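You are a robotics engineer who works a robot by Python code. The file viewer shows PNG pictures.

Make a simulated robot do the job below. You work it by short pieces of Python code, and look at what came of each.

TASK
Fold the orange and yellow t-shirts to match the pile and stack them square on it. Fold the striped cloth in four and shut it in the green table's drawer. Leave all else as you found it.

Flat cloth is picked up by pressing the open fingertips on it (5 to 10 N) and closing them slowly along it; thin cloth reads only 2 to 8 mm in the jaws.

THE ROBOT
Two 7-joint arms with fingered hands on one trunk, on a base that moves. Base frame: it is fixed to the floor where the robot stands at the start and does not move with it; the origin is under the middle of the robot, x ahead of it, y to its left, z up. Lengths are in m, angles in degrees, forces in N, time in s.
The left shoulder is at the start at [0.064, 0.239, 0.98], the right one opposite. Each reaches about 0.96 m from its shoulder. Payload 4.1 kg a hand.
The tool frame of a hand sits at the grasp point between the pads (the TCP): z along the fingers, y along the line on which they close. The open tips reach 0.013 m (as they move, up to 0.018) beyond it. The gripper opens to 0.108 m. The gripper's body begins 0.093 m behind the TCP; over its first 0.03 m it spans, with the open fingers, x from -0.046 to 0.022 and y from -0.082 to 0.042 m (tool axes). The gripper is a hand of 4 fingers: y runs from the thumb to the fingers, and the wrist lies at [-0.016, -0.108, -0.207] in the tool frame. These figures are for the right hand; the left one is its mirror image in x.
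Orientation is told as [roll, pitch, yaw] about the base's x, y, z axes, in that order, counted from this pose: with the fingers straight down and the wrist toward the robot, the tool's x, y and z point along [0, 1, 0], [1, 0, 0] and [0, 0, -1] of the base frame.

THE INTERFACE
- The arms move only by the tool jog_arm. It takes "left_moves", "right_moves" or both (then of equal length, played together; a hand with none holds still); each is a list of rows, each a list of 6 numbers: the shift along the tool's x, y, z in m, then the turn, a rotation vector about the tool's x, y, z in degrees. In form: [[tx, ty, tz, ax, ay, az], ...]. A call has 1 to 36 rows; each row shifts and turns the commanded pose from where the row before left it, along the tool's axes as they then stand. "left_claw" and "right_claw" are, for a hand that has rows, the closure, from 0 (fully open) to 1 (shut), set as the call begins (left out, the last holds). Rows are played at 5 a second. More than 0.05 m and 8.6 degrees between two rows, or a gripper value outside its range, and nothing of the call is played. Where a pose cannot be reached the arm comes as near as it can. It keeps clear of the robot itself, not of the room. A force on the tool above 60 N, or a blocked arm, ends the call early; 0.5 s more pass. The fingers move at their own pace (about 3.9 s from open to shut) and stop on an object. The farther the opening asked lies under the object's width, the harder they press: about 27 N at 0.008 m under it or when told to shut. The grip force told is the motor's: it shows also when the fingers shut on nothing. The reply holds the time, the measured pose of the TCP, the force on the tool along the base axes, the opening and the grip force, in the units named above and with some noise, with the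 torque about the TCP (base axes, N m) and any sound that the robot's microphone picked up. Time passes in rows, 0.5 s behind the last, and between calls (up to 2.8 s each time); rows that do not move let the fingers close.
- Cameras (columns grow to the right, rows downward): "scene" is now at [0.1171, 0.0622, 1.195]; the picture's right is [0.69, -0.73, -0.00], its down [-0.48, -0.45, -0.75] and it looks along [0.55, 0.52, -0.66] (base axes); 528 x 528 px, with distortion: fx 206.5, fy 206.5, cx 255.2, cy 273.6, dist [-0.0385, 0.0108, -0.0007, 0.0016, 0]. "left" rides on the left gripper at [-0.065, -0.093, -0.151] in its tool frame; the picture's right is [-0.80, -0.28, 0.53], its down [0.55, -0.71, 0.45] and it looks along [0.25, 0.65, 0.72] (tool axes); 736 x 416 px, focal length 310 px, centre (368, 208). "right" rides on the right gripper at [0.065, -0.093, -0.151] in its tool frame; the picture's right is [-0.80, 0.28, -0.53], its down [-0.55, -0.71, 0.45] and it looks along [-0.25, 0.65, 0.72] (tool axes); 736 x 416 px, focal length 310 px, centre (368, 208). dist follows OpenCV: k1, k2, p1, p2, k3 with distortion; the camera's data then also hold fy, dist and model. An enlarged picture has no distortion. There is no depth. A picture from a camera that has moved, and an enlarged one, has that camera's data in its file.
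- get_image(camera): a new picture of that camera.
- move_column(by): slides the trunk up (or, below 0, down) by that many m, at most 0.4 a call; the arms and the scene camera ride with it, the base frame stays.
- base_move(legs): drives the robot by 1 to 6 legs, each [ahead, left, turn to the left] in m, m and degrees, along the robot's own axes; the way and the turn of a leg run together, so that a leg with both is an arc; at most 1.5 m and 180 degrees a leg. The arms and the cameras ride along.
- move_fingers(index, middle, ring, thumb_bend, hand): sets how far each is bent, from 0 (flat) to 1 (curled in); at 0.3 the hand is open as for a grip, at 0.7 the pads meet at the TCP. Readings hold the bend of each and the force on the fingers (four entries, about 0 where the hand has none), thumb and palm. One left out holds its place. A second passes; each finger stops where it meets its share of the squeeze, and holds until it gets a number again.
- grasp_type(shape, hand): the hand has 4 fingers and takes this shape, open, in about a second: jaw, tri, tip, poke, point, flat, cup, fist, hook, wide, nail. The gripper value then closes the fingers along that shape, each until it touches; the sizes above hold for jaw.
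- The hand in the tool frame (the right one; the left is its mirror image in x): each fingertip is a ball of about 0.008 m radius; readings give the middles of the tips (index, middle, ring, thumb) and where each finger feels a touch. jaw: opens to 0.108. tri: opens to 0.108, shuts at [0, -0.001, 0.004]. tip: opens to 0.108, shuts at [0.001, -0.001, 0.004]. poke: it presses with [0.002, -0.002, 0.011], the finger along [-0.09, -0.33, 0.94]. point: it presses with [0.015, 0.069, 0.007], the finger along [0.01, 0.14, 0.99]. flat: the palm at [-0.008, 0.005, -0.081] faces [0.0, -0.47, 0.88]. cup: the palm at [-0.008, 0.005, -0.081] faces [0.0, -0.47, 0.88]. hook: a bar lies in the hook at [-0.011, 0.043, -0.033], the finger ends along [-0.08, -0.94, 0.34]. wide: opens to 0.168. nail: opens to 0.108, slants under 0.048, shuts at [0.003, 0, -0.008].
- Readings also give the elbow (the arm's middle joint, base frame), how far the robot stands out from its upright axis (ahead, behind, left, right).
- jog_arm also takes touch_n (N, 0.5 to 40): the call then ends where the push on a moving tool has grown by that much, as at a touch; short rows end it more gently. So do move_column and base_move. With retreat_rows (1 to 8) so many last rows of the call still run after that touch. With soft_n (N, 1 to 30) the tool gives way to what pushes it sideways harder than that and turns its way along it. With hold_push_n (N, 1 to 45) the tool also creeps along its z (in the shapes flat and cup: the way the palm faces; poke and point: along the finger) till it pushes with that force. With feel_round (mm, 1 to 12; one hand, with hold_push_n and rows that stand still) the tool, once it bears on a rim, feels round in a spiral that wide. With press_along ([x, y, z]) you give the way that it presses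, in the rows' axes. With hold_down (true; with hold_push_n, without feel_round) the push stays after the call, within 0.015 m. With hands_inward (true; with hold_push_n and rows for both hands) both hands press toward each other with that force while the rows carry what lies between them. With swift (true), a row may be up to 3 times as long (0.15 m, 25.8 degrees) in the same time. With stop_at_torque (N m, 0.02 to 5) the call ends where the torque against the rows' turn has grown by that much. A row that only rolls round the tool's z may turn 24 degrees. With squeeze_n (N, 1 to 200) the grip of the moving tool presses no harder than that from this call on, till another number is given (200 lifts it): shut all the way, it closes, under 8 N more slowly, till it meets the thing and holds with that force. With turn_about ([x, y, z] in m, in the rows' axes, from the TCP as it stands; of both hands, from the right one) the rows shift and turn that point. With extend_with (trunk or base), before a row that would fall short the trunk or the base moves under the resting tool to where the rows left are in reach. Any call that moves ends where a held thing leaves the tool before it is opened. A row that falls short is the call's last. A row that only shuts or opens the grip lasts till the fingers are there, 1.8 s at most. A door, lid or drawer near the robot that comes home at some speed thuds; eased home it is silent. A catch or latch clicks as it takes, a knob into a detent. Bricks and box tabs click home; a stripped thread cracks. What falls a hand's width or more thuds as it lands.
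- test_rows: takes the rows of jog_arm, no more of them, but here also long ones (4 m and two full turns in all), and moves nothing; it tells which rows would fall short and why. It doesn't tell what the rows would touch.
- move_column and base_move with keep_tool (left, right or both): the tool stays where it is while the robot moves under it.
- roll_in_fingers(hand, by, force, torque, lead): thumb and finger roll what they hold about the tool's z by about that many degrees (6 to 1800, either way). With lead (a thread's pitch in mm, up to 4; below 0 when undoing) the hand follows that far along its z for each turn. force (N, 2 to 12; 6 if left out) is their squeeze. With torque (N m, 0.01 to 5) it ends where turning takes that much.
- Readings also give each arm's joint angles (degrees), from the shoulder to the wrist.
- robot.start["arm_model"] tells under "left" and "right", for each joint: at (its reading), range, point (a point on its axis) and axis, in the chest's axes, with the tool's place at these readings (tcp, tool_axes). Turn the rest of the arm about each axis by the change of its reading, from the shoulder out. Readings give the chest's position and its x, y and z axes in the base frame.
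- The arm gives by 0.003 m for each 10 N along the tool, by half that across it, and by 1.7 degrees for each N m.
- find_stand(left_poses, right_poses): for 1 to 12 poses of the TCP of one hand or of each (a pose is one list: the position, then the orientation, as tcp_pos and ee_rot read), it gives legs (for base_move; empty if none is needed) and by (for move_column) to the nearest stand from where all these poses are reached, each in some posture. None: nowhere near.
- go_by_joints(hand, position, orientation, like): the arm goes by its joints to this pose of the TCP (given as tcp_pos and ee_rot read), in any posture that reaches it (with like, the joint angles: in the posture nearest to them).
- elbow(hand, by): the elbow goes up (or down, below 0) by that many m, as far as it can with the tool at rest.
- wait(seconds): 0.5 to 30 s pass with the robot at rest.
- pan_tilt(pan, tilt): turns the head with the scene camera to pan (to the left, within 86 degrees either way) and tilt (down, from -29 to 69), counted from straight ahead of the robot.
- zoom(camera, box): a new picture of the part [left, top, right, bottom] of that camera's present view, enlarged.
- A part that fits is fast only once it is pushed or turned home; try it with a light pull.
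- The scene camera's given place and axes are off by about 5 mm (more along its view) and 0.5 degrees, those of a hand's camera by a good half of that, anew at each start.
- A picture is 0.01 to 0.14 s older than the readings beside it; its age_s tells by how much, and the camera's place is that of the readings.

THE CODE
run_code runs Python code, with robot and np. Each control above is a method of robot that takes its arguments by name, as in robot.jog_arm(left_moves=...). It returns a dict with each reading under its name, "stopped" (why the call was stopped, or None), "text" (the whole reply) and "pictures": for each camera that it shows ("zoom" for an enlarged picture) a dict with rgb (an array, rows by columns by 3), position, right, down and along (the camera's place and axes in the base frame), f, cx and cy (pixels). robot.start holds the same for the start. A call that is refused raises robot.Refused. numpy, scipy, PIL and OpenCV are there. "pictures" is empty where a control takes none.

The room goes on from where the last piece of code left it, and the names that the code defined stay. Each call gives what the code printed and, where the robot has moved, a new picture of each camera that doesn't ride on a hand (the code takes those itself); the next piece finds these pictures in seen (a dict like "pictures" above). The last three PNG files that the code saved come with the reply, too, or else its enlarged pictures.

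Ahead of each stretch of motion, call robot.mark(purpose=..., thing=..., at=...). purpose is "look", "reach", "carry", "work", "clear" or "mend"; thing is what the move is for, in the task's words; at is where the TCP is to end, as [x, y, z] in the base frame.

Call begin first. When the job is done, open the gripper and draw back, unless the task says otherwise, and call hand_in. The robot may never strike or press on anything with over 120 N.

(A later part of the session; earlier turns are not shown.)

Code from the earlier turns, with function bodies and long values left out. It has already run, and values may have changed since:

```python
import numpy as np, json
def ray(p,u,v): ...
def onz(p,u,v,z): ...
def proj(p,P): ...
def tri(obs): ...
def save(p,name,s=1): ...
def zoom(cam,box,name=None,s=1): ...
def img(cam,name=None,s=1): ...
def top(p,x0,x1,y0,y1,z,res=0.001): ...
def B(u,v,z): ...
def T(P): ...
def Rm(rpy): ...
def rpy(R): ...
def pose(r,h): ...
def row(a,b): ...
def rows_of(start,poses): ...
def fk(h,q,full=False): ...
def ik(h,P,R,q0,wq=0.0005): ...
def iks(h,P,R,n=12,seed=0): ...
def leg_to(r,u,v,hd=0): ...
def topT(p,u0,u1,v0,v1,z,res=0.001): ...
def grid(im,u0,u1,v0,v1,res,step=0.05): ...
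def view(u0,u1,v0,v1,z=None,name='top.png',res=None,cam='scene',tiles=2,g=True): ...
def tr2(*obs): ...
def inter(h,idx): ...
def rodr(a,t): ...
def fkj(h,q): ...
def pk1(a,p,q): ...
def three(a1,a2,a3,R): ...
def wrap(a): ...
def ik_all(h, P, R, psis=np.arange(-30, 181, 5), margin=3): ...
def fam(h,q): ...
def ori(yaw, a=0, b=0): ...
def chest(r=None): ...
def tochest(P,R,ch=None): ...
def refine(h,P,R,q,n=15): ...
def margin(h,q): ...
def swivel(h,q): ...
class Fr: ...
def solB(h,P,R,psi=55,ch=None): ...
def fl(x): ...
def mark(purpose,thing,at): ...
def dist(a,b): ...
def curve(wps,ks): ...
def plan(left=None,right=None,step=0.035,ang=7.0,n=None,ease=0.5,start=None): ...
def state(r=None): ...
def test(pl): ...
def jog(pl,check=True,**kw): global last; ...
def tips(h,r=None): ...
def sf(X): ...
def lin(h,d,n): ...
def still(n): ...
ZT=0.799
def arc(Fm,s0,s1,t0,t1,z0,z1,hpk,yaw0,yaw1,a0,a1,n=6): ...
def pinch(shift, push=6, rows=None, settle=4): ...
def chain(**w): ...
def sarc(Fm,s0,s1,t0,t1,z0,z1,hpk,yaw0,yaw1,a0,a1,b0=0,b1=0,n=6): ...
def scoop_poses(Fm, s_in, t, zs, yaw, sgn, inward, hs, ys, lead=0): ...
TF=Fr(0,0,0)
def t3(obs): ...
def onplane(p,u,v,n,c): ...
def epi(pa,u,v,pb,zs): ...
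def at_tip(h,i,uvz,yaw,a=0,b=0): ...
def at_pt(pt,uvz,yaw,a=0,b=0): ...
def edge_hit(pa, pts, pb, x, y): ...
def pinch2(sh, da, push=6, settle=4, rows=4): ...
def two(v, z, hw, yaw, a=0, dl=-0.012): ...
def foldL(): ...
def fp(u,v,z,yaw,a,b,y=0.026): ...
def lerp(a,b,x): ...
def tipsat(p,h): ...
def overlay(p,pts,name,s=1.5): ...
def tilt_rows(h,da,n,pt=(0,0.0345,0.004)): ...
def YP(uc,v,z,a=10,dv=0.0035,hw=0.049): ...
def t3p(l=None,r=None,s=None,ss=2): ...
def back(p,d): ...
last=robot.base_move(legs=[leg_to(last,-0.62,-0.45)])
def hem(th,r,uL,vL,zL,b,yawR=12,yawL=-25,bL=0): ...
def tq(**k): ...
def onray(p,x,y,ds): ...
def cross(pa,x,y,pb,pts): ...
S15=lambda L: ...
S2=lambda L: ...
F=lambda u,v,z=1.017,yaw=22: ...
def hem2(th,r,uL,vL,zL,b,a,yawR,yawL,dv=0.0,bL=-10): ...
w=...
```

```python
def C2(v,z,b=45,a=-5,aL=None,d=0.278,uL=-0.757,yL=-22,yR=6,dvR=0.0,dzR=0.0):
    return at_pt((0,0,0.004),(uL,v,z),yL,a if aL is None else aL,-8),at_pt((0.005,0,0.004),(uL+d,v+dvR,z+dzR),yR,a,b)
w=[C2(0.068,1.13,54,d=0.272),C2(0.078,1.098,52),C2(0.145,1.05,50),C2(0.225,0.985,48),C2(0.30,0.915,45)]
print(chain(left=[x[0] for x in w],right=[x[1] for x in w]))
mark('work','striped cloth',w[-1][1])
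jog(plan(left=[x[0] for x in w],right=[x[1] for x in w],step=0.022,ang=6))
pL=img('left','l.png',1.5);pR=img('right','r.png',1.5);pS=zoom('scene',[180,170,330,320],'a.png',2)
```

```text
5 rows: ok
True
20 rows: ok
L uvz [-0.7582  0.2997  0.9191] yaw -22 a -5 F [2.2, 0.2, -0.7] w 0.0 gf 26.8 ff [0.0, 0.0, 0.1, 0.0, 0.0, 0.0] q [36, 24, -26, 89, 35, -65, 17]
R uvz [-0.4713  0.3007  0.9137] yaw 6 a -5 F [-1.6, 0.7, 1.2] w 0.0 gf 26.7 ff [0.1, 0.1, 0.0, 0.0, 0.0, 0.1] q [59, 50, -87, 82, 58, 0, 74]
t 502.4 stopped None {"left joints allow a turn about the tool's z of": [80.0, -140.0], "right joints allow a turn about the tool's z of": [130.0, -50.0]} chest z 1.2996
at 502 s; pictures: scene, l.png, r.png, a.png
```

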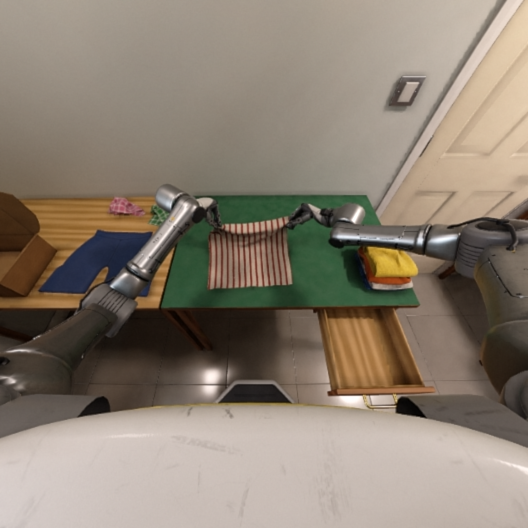

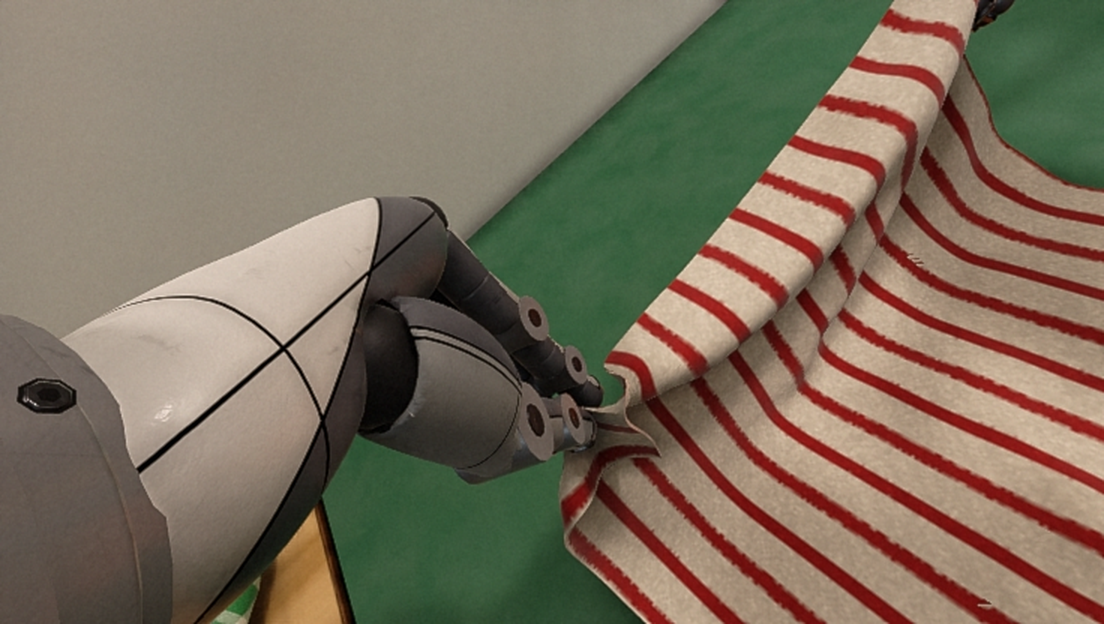

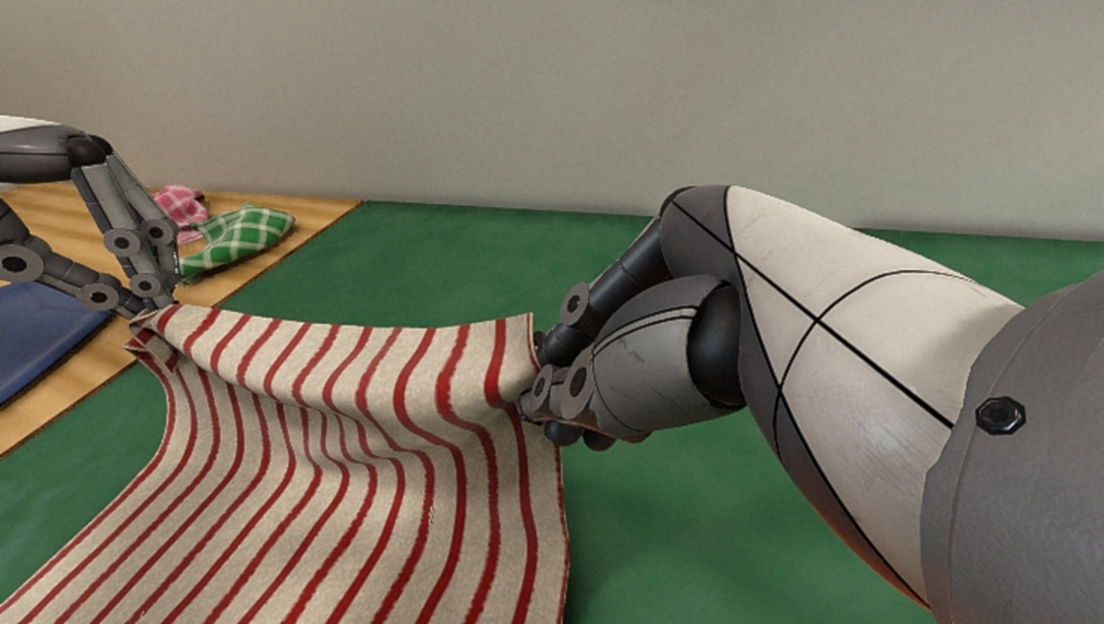

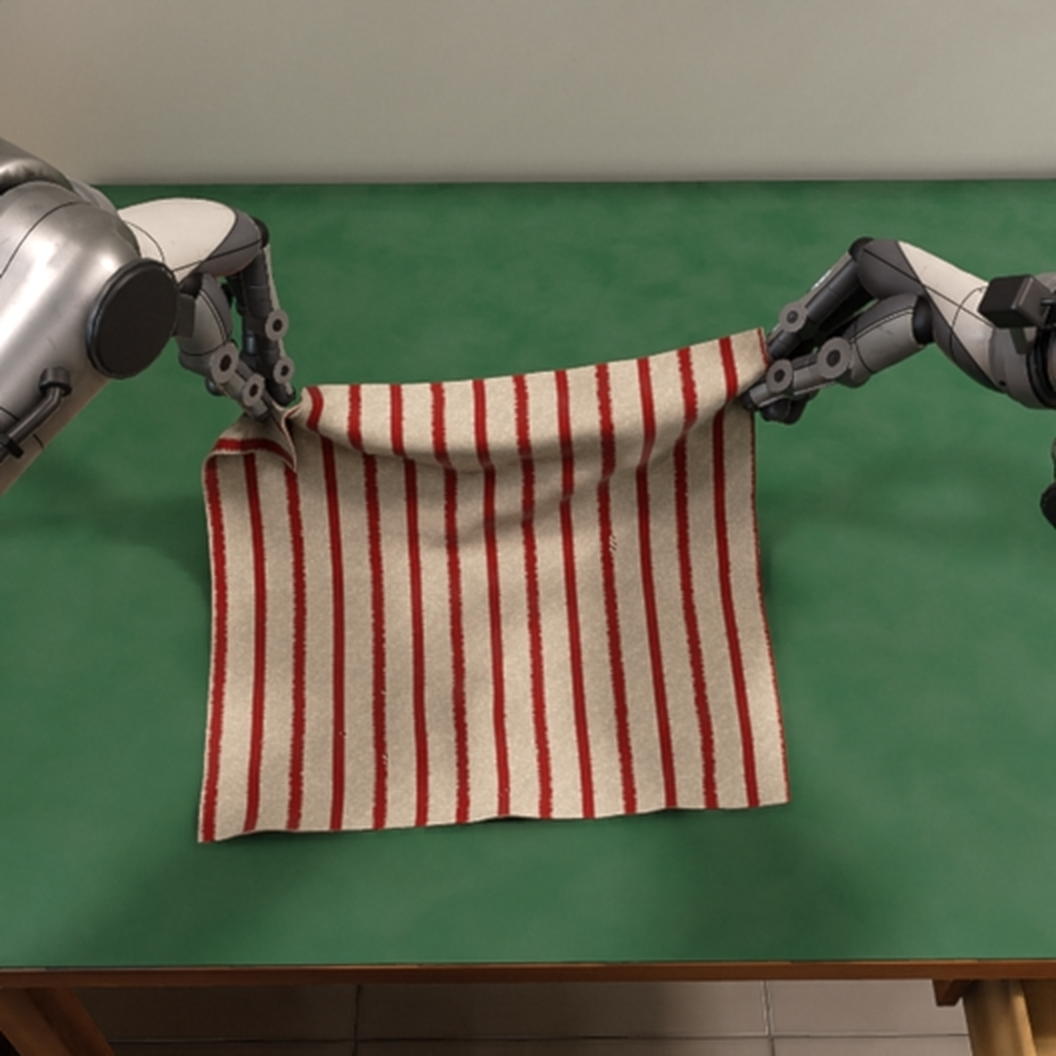

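```python
D=T(onz(pS,198/2,842/2,0.80));Cc=T(onz(pS,790/2,802/2,0.80));print(D.round(4),Cc.round(4),np.linalg.norm(D-Cc),np.degrees(np.arctan2(*(Cc-D)[[1,0]])))
print('front edge',T(onz(pS,200/2,964/2,ZT)).round(4),T(onz(pS,800/2,961/2,ZT)).round(4))
print('left side',T(onz(pS,210/2,640/2,0.80)).round(4),'right side',T(onz(pS,768/2,640/2,0.80)).round(4))
print('B',t3p(None,(532,313),(763,328)),'A',t3p((660,456),(178,372),(296,472)))
print('hem s8',t3p((731,212),(338,325),(478,379)),t3p((700,247),(312,323),(437,383)))
```

```text
[-0.7962  0.0746  0.8   ] [-0.4659  0.0965  0.8   ] 0.33101376670894034 3.7929170289635947
front edge [-0.7868  0.0018  0.799 ] [-0.4713 -0.0001  0.799 ]
left side [-0.8053  0.2149  0.8   ] right side [-0.4665  0.2109  0.8   ]
B (array([-0.4786,  0.3179,  0.9482]), array([0.0004, 0.0004])) A (array([-0.7447,  0.2816,  0.8742]), array([0.0052, 0.0041, 0.0036]))
hem s8 (array([-0.633 ,  0.3304,  0.898 ]), array([0.0071, 0.005 , 0.0079])) (array([-0.6573,  0.3305,  0.8952]), array([0.0072, 0.0047, 0.0081]))
at 502 s; pictures: none, as the robot has not moved
```

```python
def C3(t,z,aL,aR,b,yL=-22,yR=6,zR=0.0,sL=0.038,sR=0.317,ang=3.5):
    e=np.array([np.cos(np.radians(ang)),np.sin(np.radians(ang))]);n_=np.array([-e[1],e[0]])
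    l=D[:2]+sL*e+t*n_;r=D[:2]+sR*e+t*n_
    return at_pt((0,0,0.004),(l[0],l[1],z),yL,aL,-8),at_pt((0.005,0,0.004),(r[0],r[1],z+zR),yR,aR,b)
w=[C3(0.185,0.927,0,-10,44,ang=2),C3(0.12,0.918,10,-20,42,ang=3),C3(0.07,0.89,22,-28,40,-25),C3(0.036,0.858,30,-32,38,-28)]
w2=[C3(0.03,0.826,30,-32,38,-28,zR=0.012)]
print(chain(left=[x[0] for x in w+w2],right=[x[1] for x in w+w2]))
```

```text
5 rows: ok
True
at 502 s; pictures: scene
```

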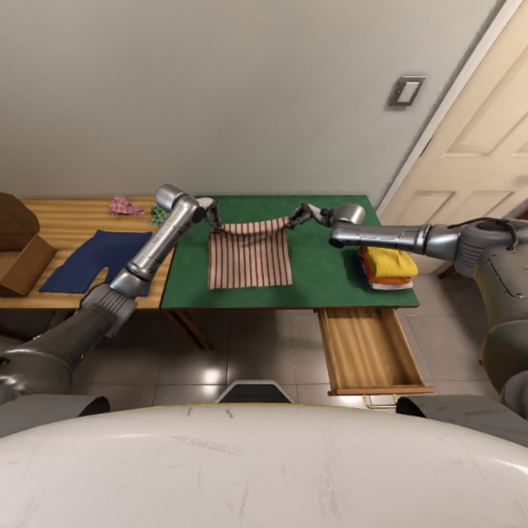

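```python
mark('work','striped cloth',w2[-1][1])
jog(plan(left=[x[0] for x in w],right=[x[1] for x in w],step=0.02,ang=5))
pL=img('left','l.png',1.5);pR=img('right','r.png',1.5);pS=zoom('scene',[190,200,320,330],'a.png',2)
```

```text
12 rows: ok
L uvz [-0.7598  0.1152  0.8617] yaw -28 a 30 F [0.5, -0.9, -1.7] w 0.0 gf 26.6 ff [0.0, 0.1, 0.0, 0.0, 0.0, 0.1] q [31, 26, -34, 101, 44, -99, 26]
R uvz [-0.4752  0.1305  0.8574] yaw 6 a -32 F [-1.3, 2.2, 1.5] w 0.0 gf 26.8 ff [0.0, 0.0, 0.0, 0.0, 0.0, 0.0] q [4, 35, -38, 101, 4, -4, 58]
t 505.4 stopped None {"left joints allow a turn about the tool's z of": [110.0, -150.0], "right joints allow a turn about the tool's z of": [110.0, -290.0]} chest z 1.2996
at 506 s; pictures: scene, l.png, r.png, a.png
```

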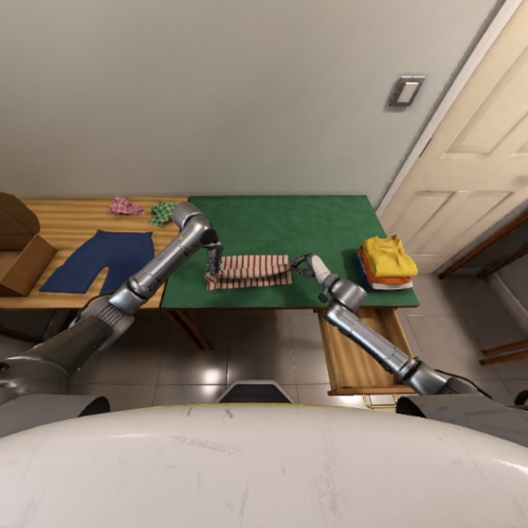

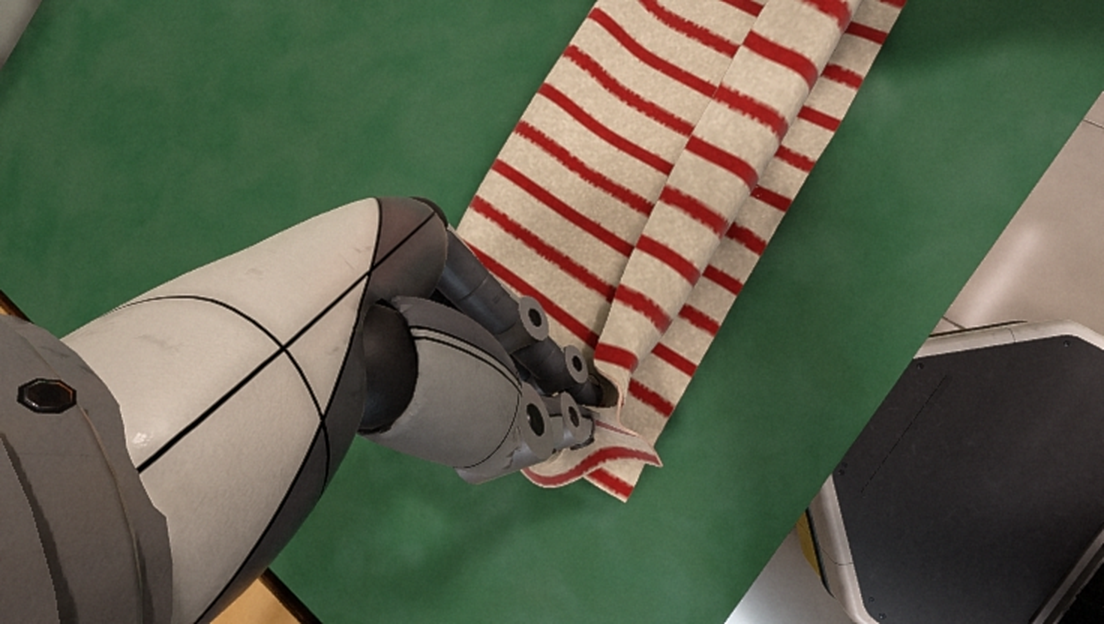

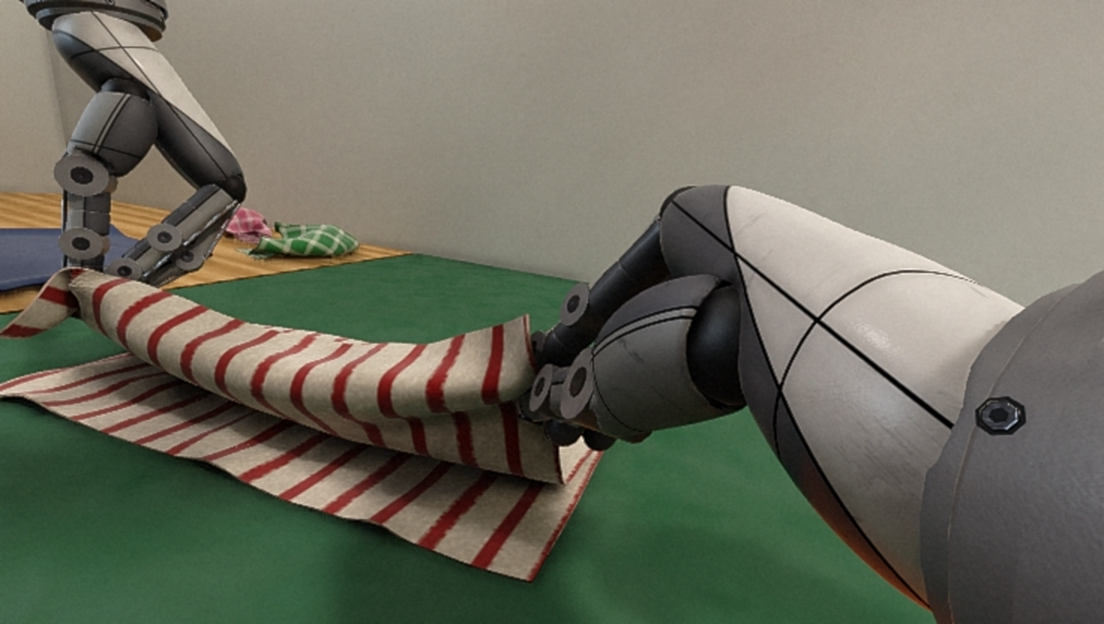

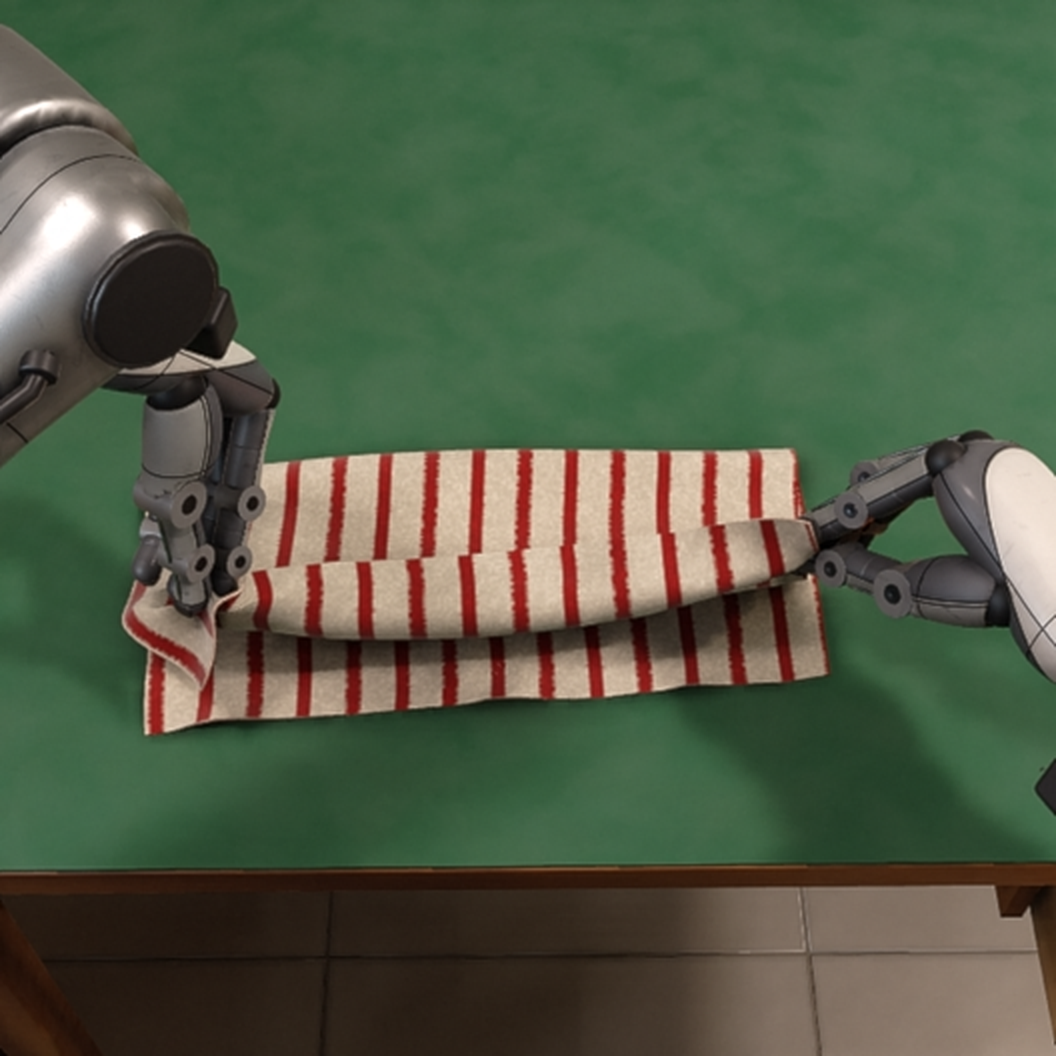

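```python
print(T(np.array(last['right_elbow'])))
Fc=Fr(D[0],D[1],3.5)
def st(P): 
    a=np.radians(3.5);d=np.array(P[:2])-D[:2];return np.array([d[0]*np.cos(a)+d[1]*np.sin(a),-d[0]*np.sin(a)+d[1]*np.cos(a)]).round(4)
for nm,x,y,z in [('crease R',795,450,0.81),('crease mid',525,450,0.812),('crease L',293,461,0.81),('D',145,735,0.8),('C',829,674,0.8)]: print(nm,st(T(onz(pS,x/2,y/2,z))))
e=t3p((543,85),None,(387,454));print('crease s6',e,st(e[0]))
e=t3p((662,466),(0,336),(202,690));print('A',e,st(e[0]))
e=t3p(None,(527,315),(808,519));print('B',e,st(e[0]))
e=t3p((690,138),None,(466,555));print('hem s8',e,st(e[0]))
print([st(t) for t in tips('left')],[st(t) for t in tips('right')])
```

```text
[-0.1732 -0.332   0.978 ]
crease R [0.334  0.1371]
crease mid [0.1921 0.1458]
crease L [0.0704 0.1489]
D [ 0.     -0.0046]
C [0.3308 0.0053]
crease s6 (array([-0.6735,  0.1639,  0.907 ]), array([0.0084, 0.0084])) [0.1279 0.0816]
A (array([-0.7592,  0.0725,  0.8412]), array([0.0036, 0.0055, 0.0036])) [ 0.0368 -0.0044]
B (array([-0.4861,  0.1255,  0.8944]), array([0.0012, 0.0012])) [0.3126 0.0319]
hem s8 (array([-0.6414,  0.1323,  0.8585]), array([0.0005, 0.0005])) [0.158  0.0481]
[array([0.0494, 0.0348]), array([0.0322, 0.0399]), array([0.0155, 0.0508]), array([0.0364, 0.0325])] [array([0.3115, 0.039 ]), array([0.3331, 0.0355]), array([0.3457, 0.0468]), array([0.3209, 0.0365])]
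at 506 s; pictures: none, as the robot has not moved
```

```python
w=[C3(0.075,0.897,24,-24,40,-26),C3(0.115,0.929,18,-18,40,-25),C3(0.158,0.922,16,-16,40,-25),C3(0.125,0.893,20,-18,38,-26),C3(0.085,0.862,26,-22,36,-27),C3(0.056,0.838,30,-25,34,-28)]
print(chain(left=[x[0] for x in w],right=[x[1] for x in w]))
mark('mend','striped cloth',w[-1][1])
jog(plan(left=[x[0] for x in w],right=[x[1] for x in w],step=0.02,ang=5))
pL=img('left','l.png',1.5);pR=img('right','r.png',1.5);pS=zoom('scene',[190,200,320,330],'a.png',2)
```

```text
6 rows: ok
True
17 rows: ok
L uvz [-0.7604  0.1353  0.8414] yaw -28 a 30 F [1.6, -1.7, 0.7] w 0.0 gf 27.1 ff [0.1, 0.1, 0.0, 0.0, 0.0, 0.0] q [33, 24, -35, 94, 44, -96, 23]
R uvz [-0.4772  0.1496  0.8384] yaw 6 a -25 F [-0.6, 2.1, 0.3] w 0.0 gf 26.7 ff [0.0, 0.1, 0.0, 0.0, 0.0, 0.1] q [8, 36, -42, 100, 4, -14, 62]
t 509.7 stopped None {"left joints allow a turn about the tool's z of": [90.0, -140.0], "right joints allow a turn about the tool's z of": [120.0, -300.0]} chest z 1.2998
at 510 s; pictures: scene, l.png, r.png, a.png
```

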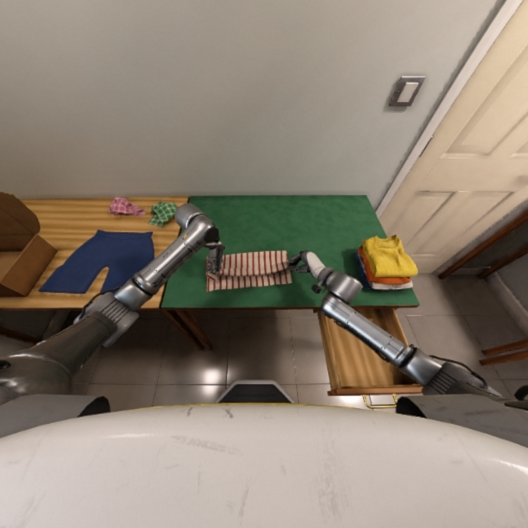

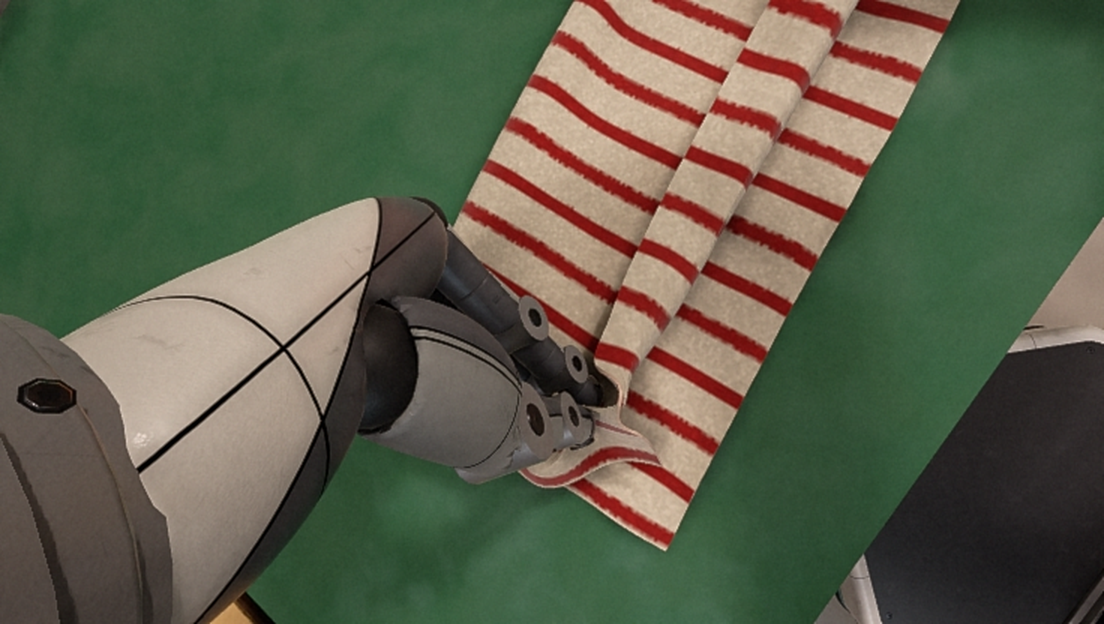

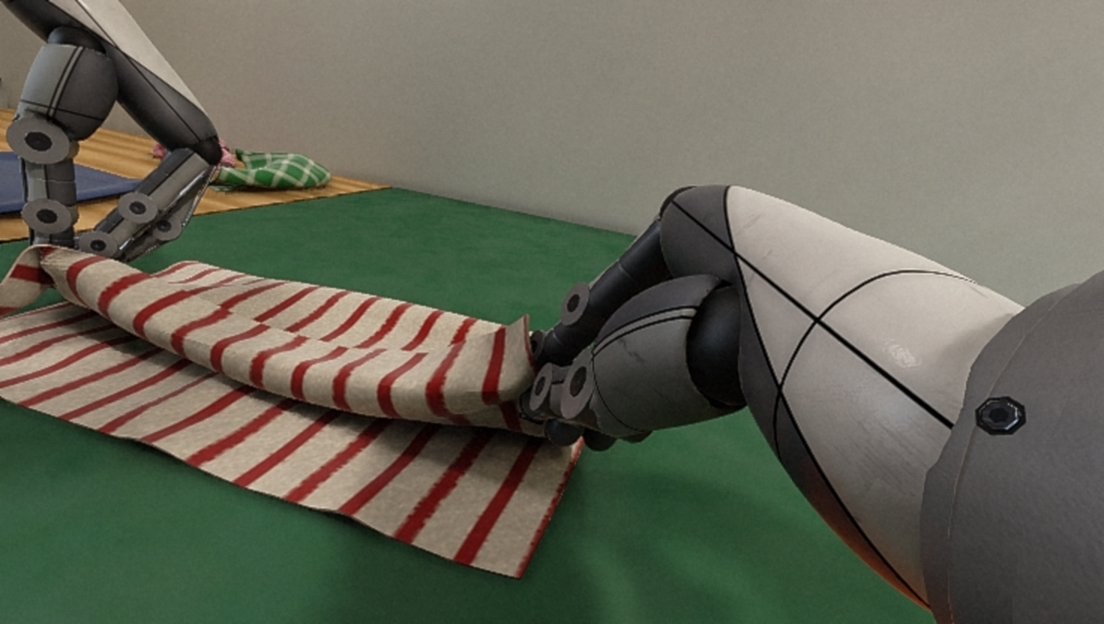

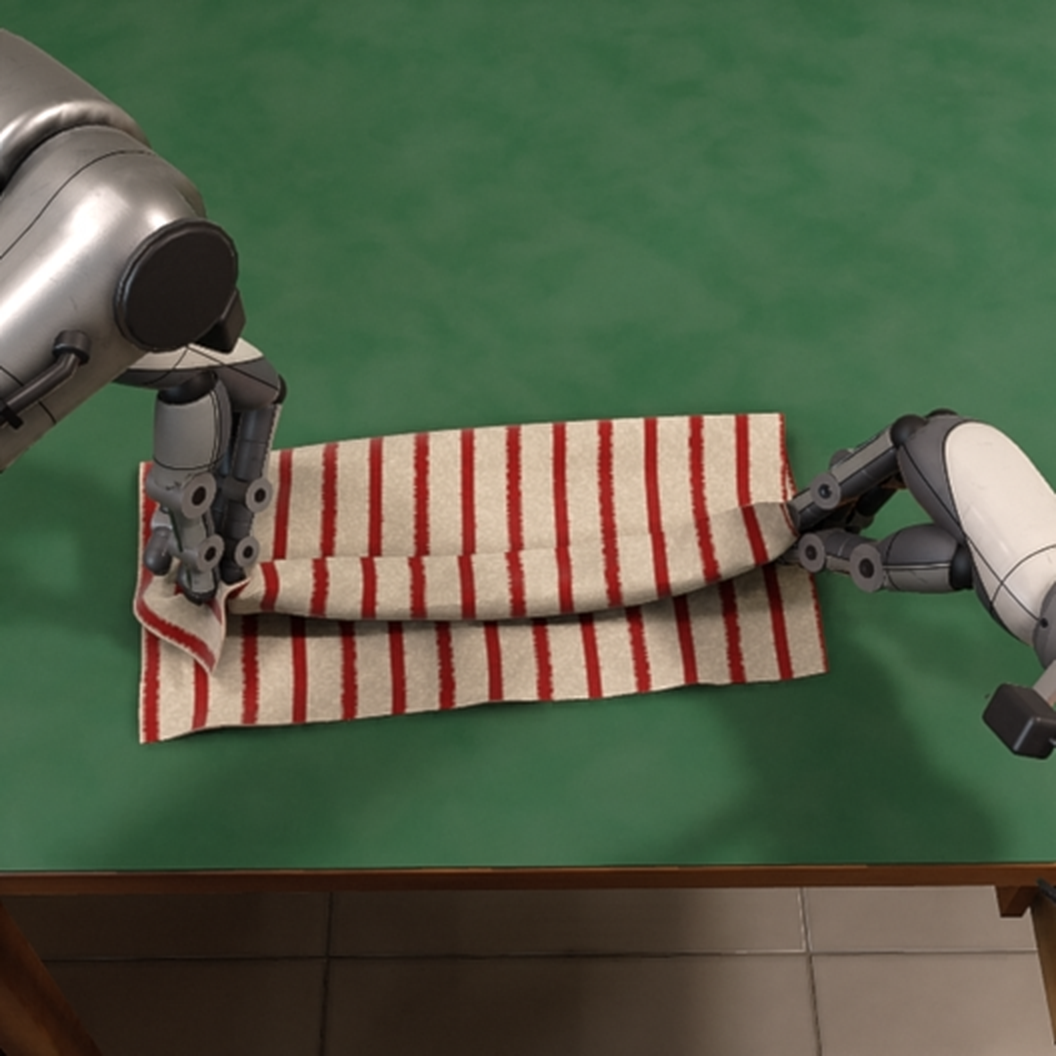

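```python
P_={}
for nm,x,y,z in [('crease R',783,414,0.81),('crease mid',513,425,0.812),('crease L',140,462,0.81),('D',140,743,0.8),('C',828,671,0.8)]:
    P_[nm]=T(onz(pS,x/2,y/2,z));print(nm,st(P_[nm]))
print(np.linalg.norm((P_['crease R']-P_['C'])[:2]),np.linalg.norm((P_['crease L']-P_['D'])[:2]))
e=t3p((662,466),None,(213,672));print('A',e,st(e[0]))
e=t3p(None,(527,313),(789,502));print('B',e,st(e[0]))
print(tips('left').round(4),tips('right').round(4))
```

```text
crease R [0.3316 0.1621]
crease mid [0.187  0.1633]
crease L [-0.0095  0.1542]
D [-0.0021 -0.0086]
C [0.3306 0.0073]
0.15480798983042712 0.16293409307116596
A (array([-0.7595,  0.0893,  0.8256]), array([0.0017, 0.0017])) [0.0375 0.0124]
B (array([-0.4903,  0.1488,  0.8762]), array([0.0009, 0.0009])) [0.3098 0.0554]
[[-0.7491  0.133   0.8357]
 [-0.767   0.1365  0.8368]
 [-0.7843  0.1464  0.8381]
 [-0.7624  0.1294  0.8421]] [[-0.4899  0.1541  0.8429]
 [-0.4673  0.1483  0.8305]
 [-0.4546  0.1591  0.8243]
 [-0.4801  0.1498  0.8375]]
at 510 s; pictures: none, as the robot has not moved
```

```python
gl_=C3(0.04,0.820,22,0,0,-28,sL=0.049)[0];gr_=C3(0.054,0.830,0,-25,28,sR=0.327)[1]
mark('work','striped cloth',gr_)
jog(plan(left=[gl_],right=[gr_],n=4))
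mark('clear','striped cloth',gr_)
gl_=C3(0.029,0.826,14,0,0,-28,sL=0.043)[0];gr_=C3(0.04,0.835,0,-18,28,sR=0.329)[1]
pl=plan(left=[gl_],right=[gr_],n=5,ease=0.3);pl={k:still(1)+v for k,v in pl.items()}
jog(pl,left_claw=0.72,right_claw=0.72)
pL=img('left','l.png',1.5);pR=img('right','r.png',1.5);pS=zoom('scene',[190,200,320,330],'a.png',2)
```

```text
4 rows: ok
L uvz [-0.7501  0.1191  0.8235] yaw -28 a 22 F [0.3, -0.8, -0.7] w 0.0 gf 26.9 ff [0.0, 0.0, 0.1, 0.1, 0.1, 0.1] q [26, 25, -36, 100, 38, -88, 23]
R uvz [-0.4668  0.1489  0.8313] yaw 6 a -25 F [0.2, 1.8, 0.5] w 0.0 gf 27.0 ff [0.1, 0.0, 0.0, 0.1, 0.0, 0.1] q [7, 34, -40, 101, 0, -19, 61]
t 511.0 stopped None {"left joints allow a turn about the tool's z of": [120.0, -80.0], "right joints allow a turn about the tool's z of": [100.0, -300.0]} chest z 1.2998
6 rows: ok
L uvz [-0.7549  0.1072  0.8297] yaw -28 a 14 F [0.6, -0.1, -0.8] w 0.0322 gf 0.0 ff [0.0, 0.1, 0.0, 0.1, 0.0, 0.0] q [20, 27, -34, 108, 34, -82, 22]
R uvz [-0.4641  0.1355  0.836 ] yaw 6 a -18 F [-1.3, 1.3, 1.1] w 0.0322 gf 0.1 ff [0.1, 0.0, 0.1, 0.0, 0.1, 0.1] q [9, 39, -44, 106, 5, -27, 64]
t 513.6 stopped None {"left joints allow a turn about the tool's z of": [200.0, -80.0], "right joints allow a turn about the tool's z of": [120.0, -310.0]} chest z 1.2998
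at 514 s; pictures: scene, l.png, r.png, a.png
```

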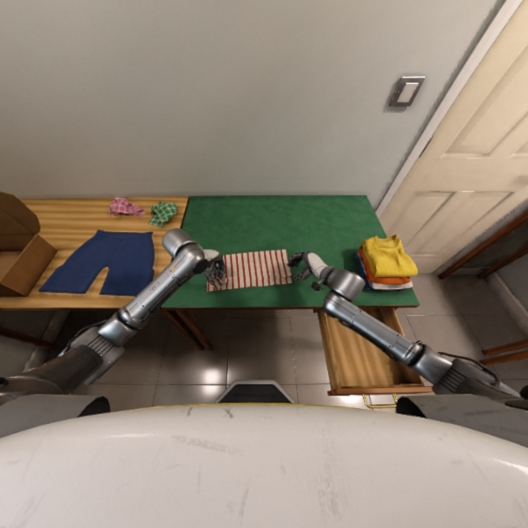

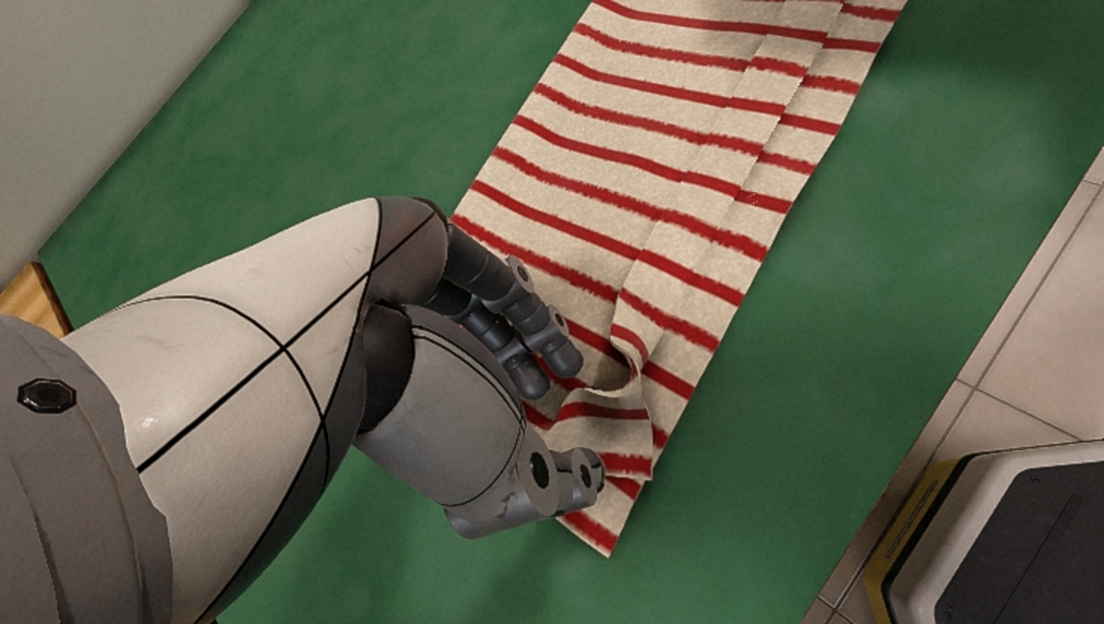

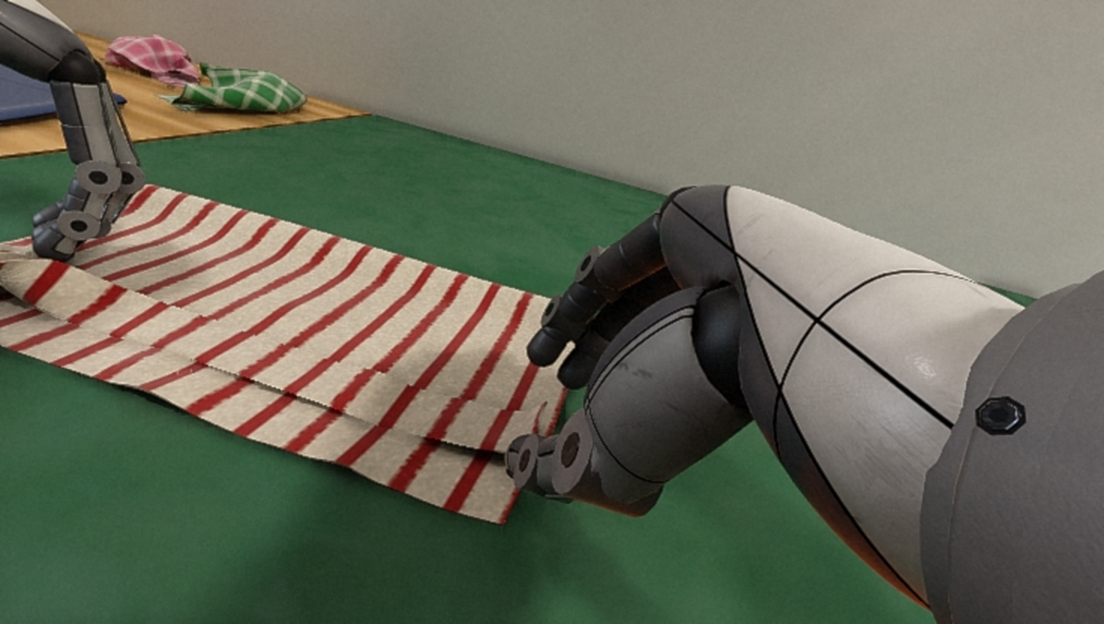

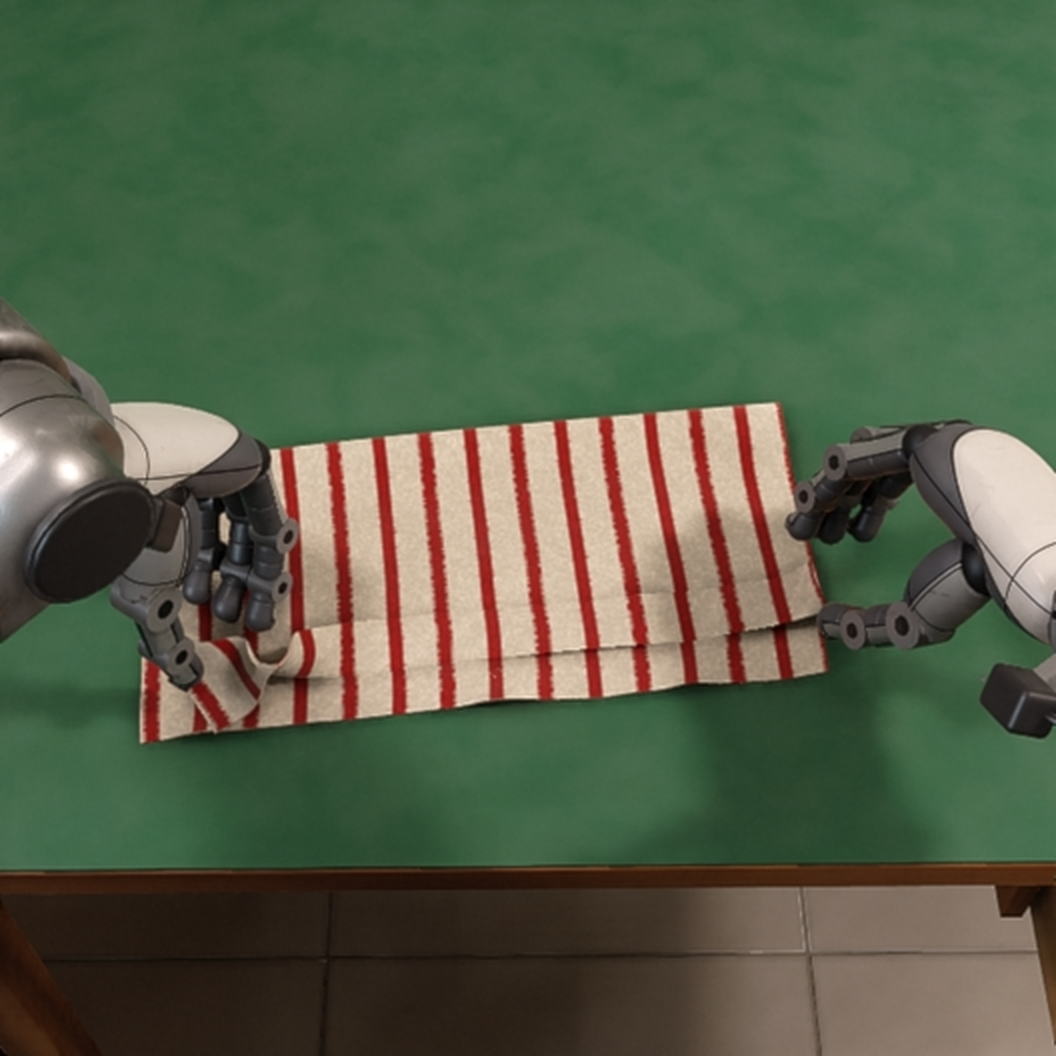

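```python
cR=zoom('right',[240,200,420,360],'r.png',1.5);cS=zoom('scene',[270,255,300,290],'a.png',2);cL=zoom('left',[330,170,500,380],'l.png',1.5)
```

```text
at 514 s; pictures: r.png, a.png, l.png
```

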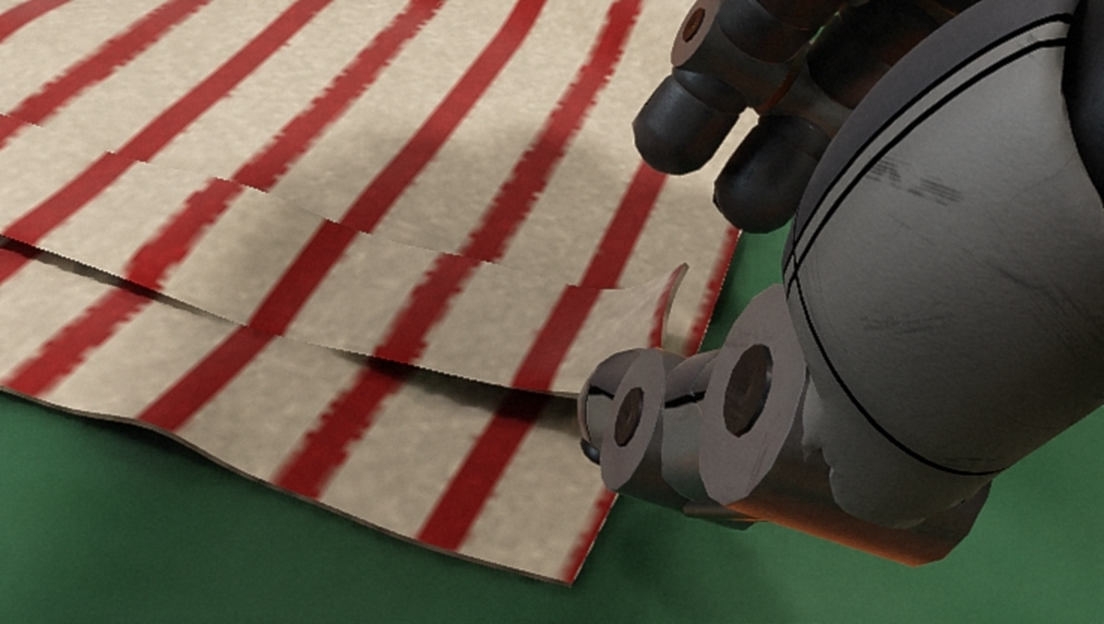

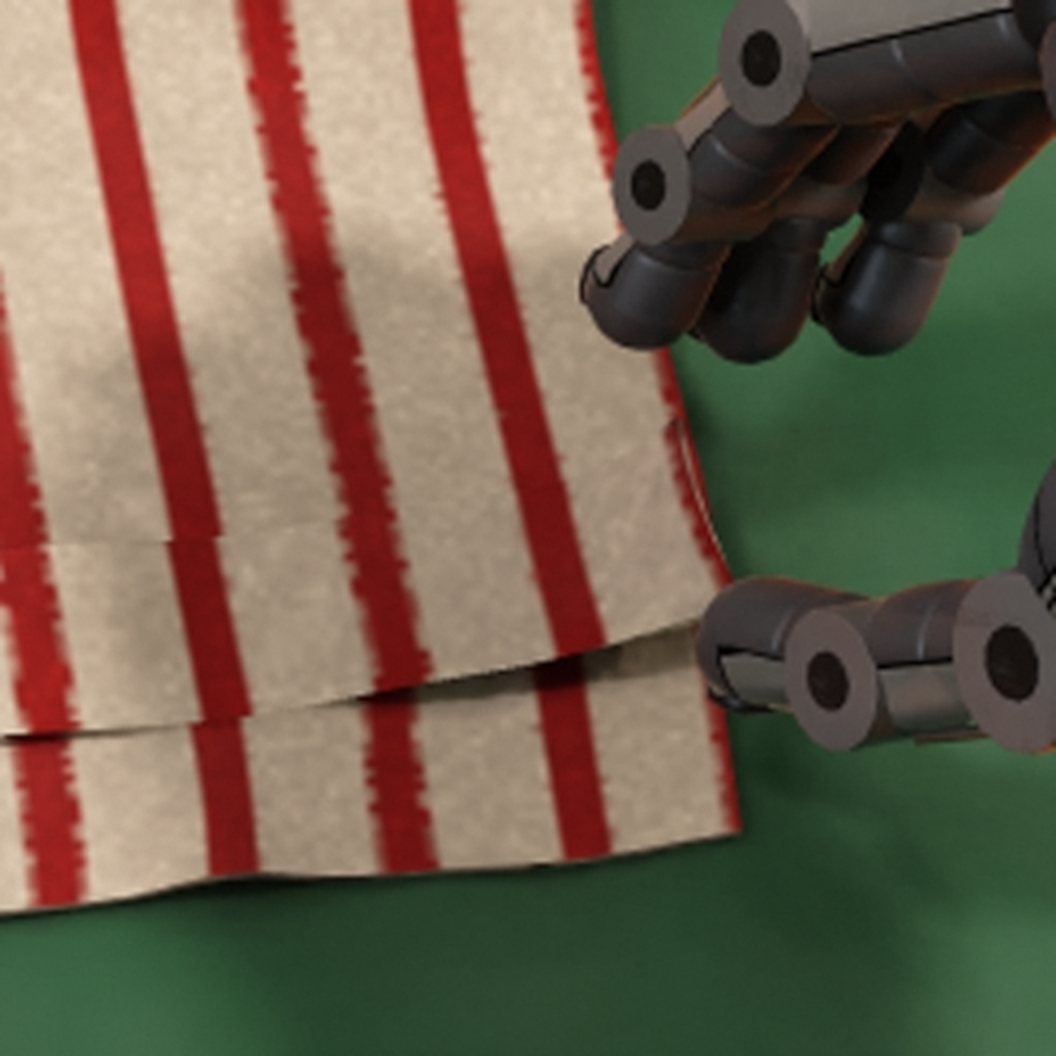

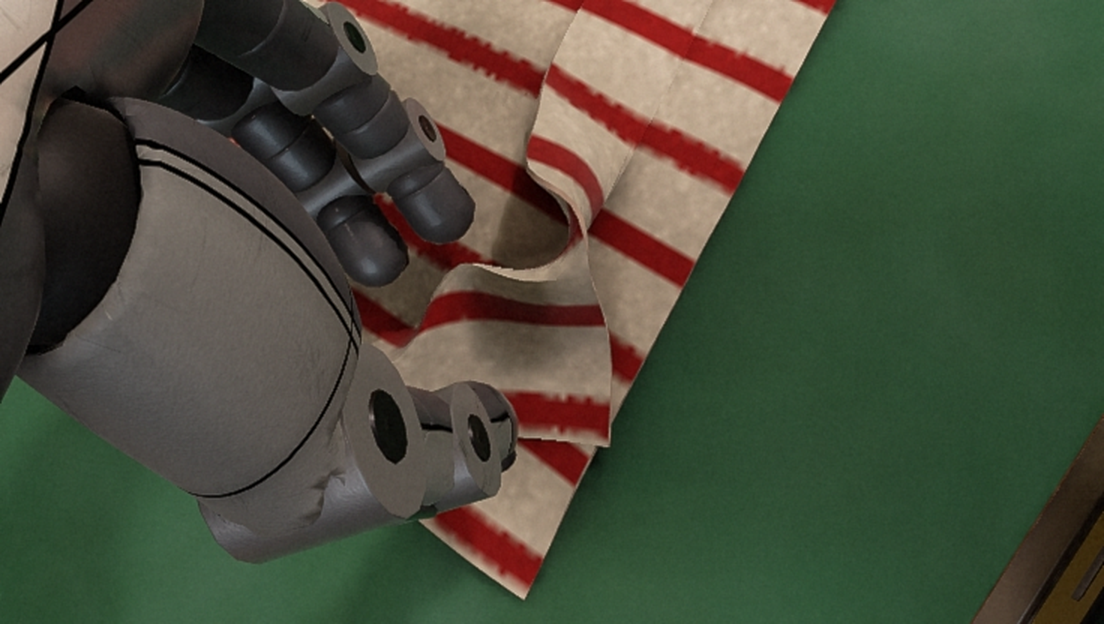

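```python
print('B tip',tq(cR=(685,264),cS=(678,418)))
print('s14 hem',tq(cR=(592,287),cS=(533,485)),'s12 hem',tq(cR=(345,226),cS=(194,539)))
print('s14 fold',tq(cR=(531,389),cS=(580,654)),'s12 fold',tq(cR=(266,331),cS=(225,717)))
print('C',tq(cR=(570,585),cS=(740,831)))
print(tips('right').round(4),tips('left').round(4))
cS2=zoom('scene',[203,268,237,296],'a.png',2);cR2=zoom('right',[0,130,120,240],'r.png',1.5)
```

```text
B tip (array([-0.4705,  0.1579,  0.8173]), array([0.0016, 0.0016]))
s14 hem (array([-0.4876,  0.1596,  0.8008]), array([0.0025, 0.0025])) s12 hem (array([-0.5352,  0.1511,  0.8002]), array([0.0019, 0.0019]))
s14 fold (array([-0.485 ,  0.1294,  0.8042]), array([0.002, 0.002])) s12 fold (array([-0.5327,  0.1243,  0.7973]), array([0.0019, 0.0019]))
C (array([-0.4652,  0.1066,  0.7951]), array([0.0016, 0.0016]))
[[-0.4749  0.1557  0.8435]
 [-0.4594  0.1606  0.8353]
 [-0.4422  0.1643  0.83  ]
 [-0.4622  0.1135  0.8263]] [[-0.7373  0.1226  0.8223]
 [-0.7532  0.1303  0.8189]
 [-0.7685  0.1389  0.8208]
 [-0.7666  0.0858  0.8329]]
at 514 s; pictures: a.png, r.png
```

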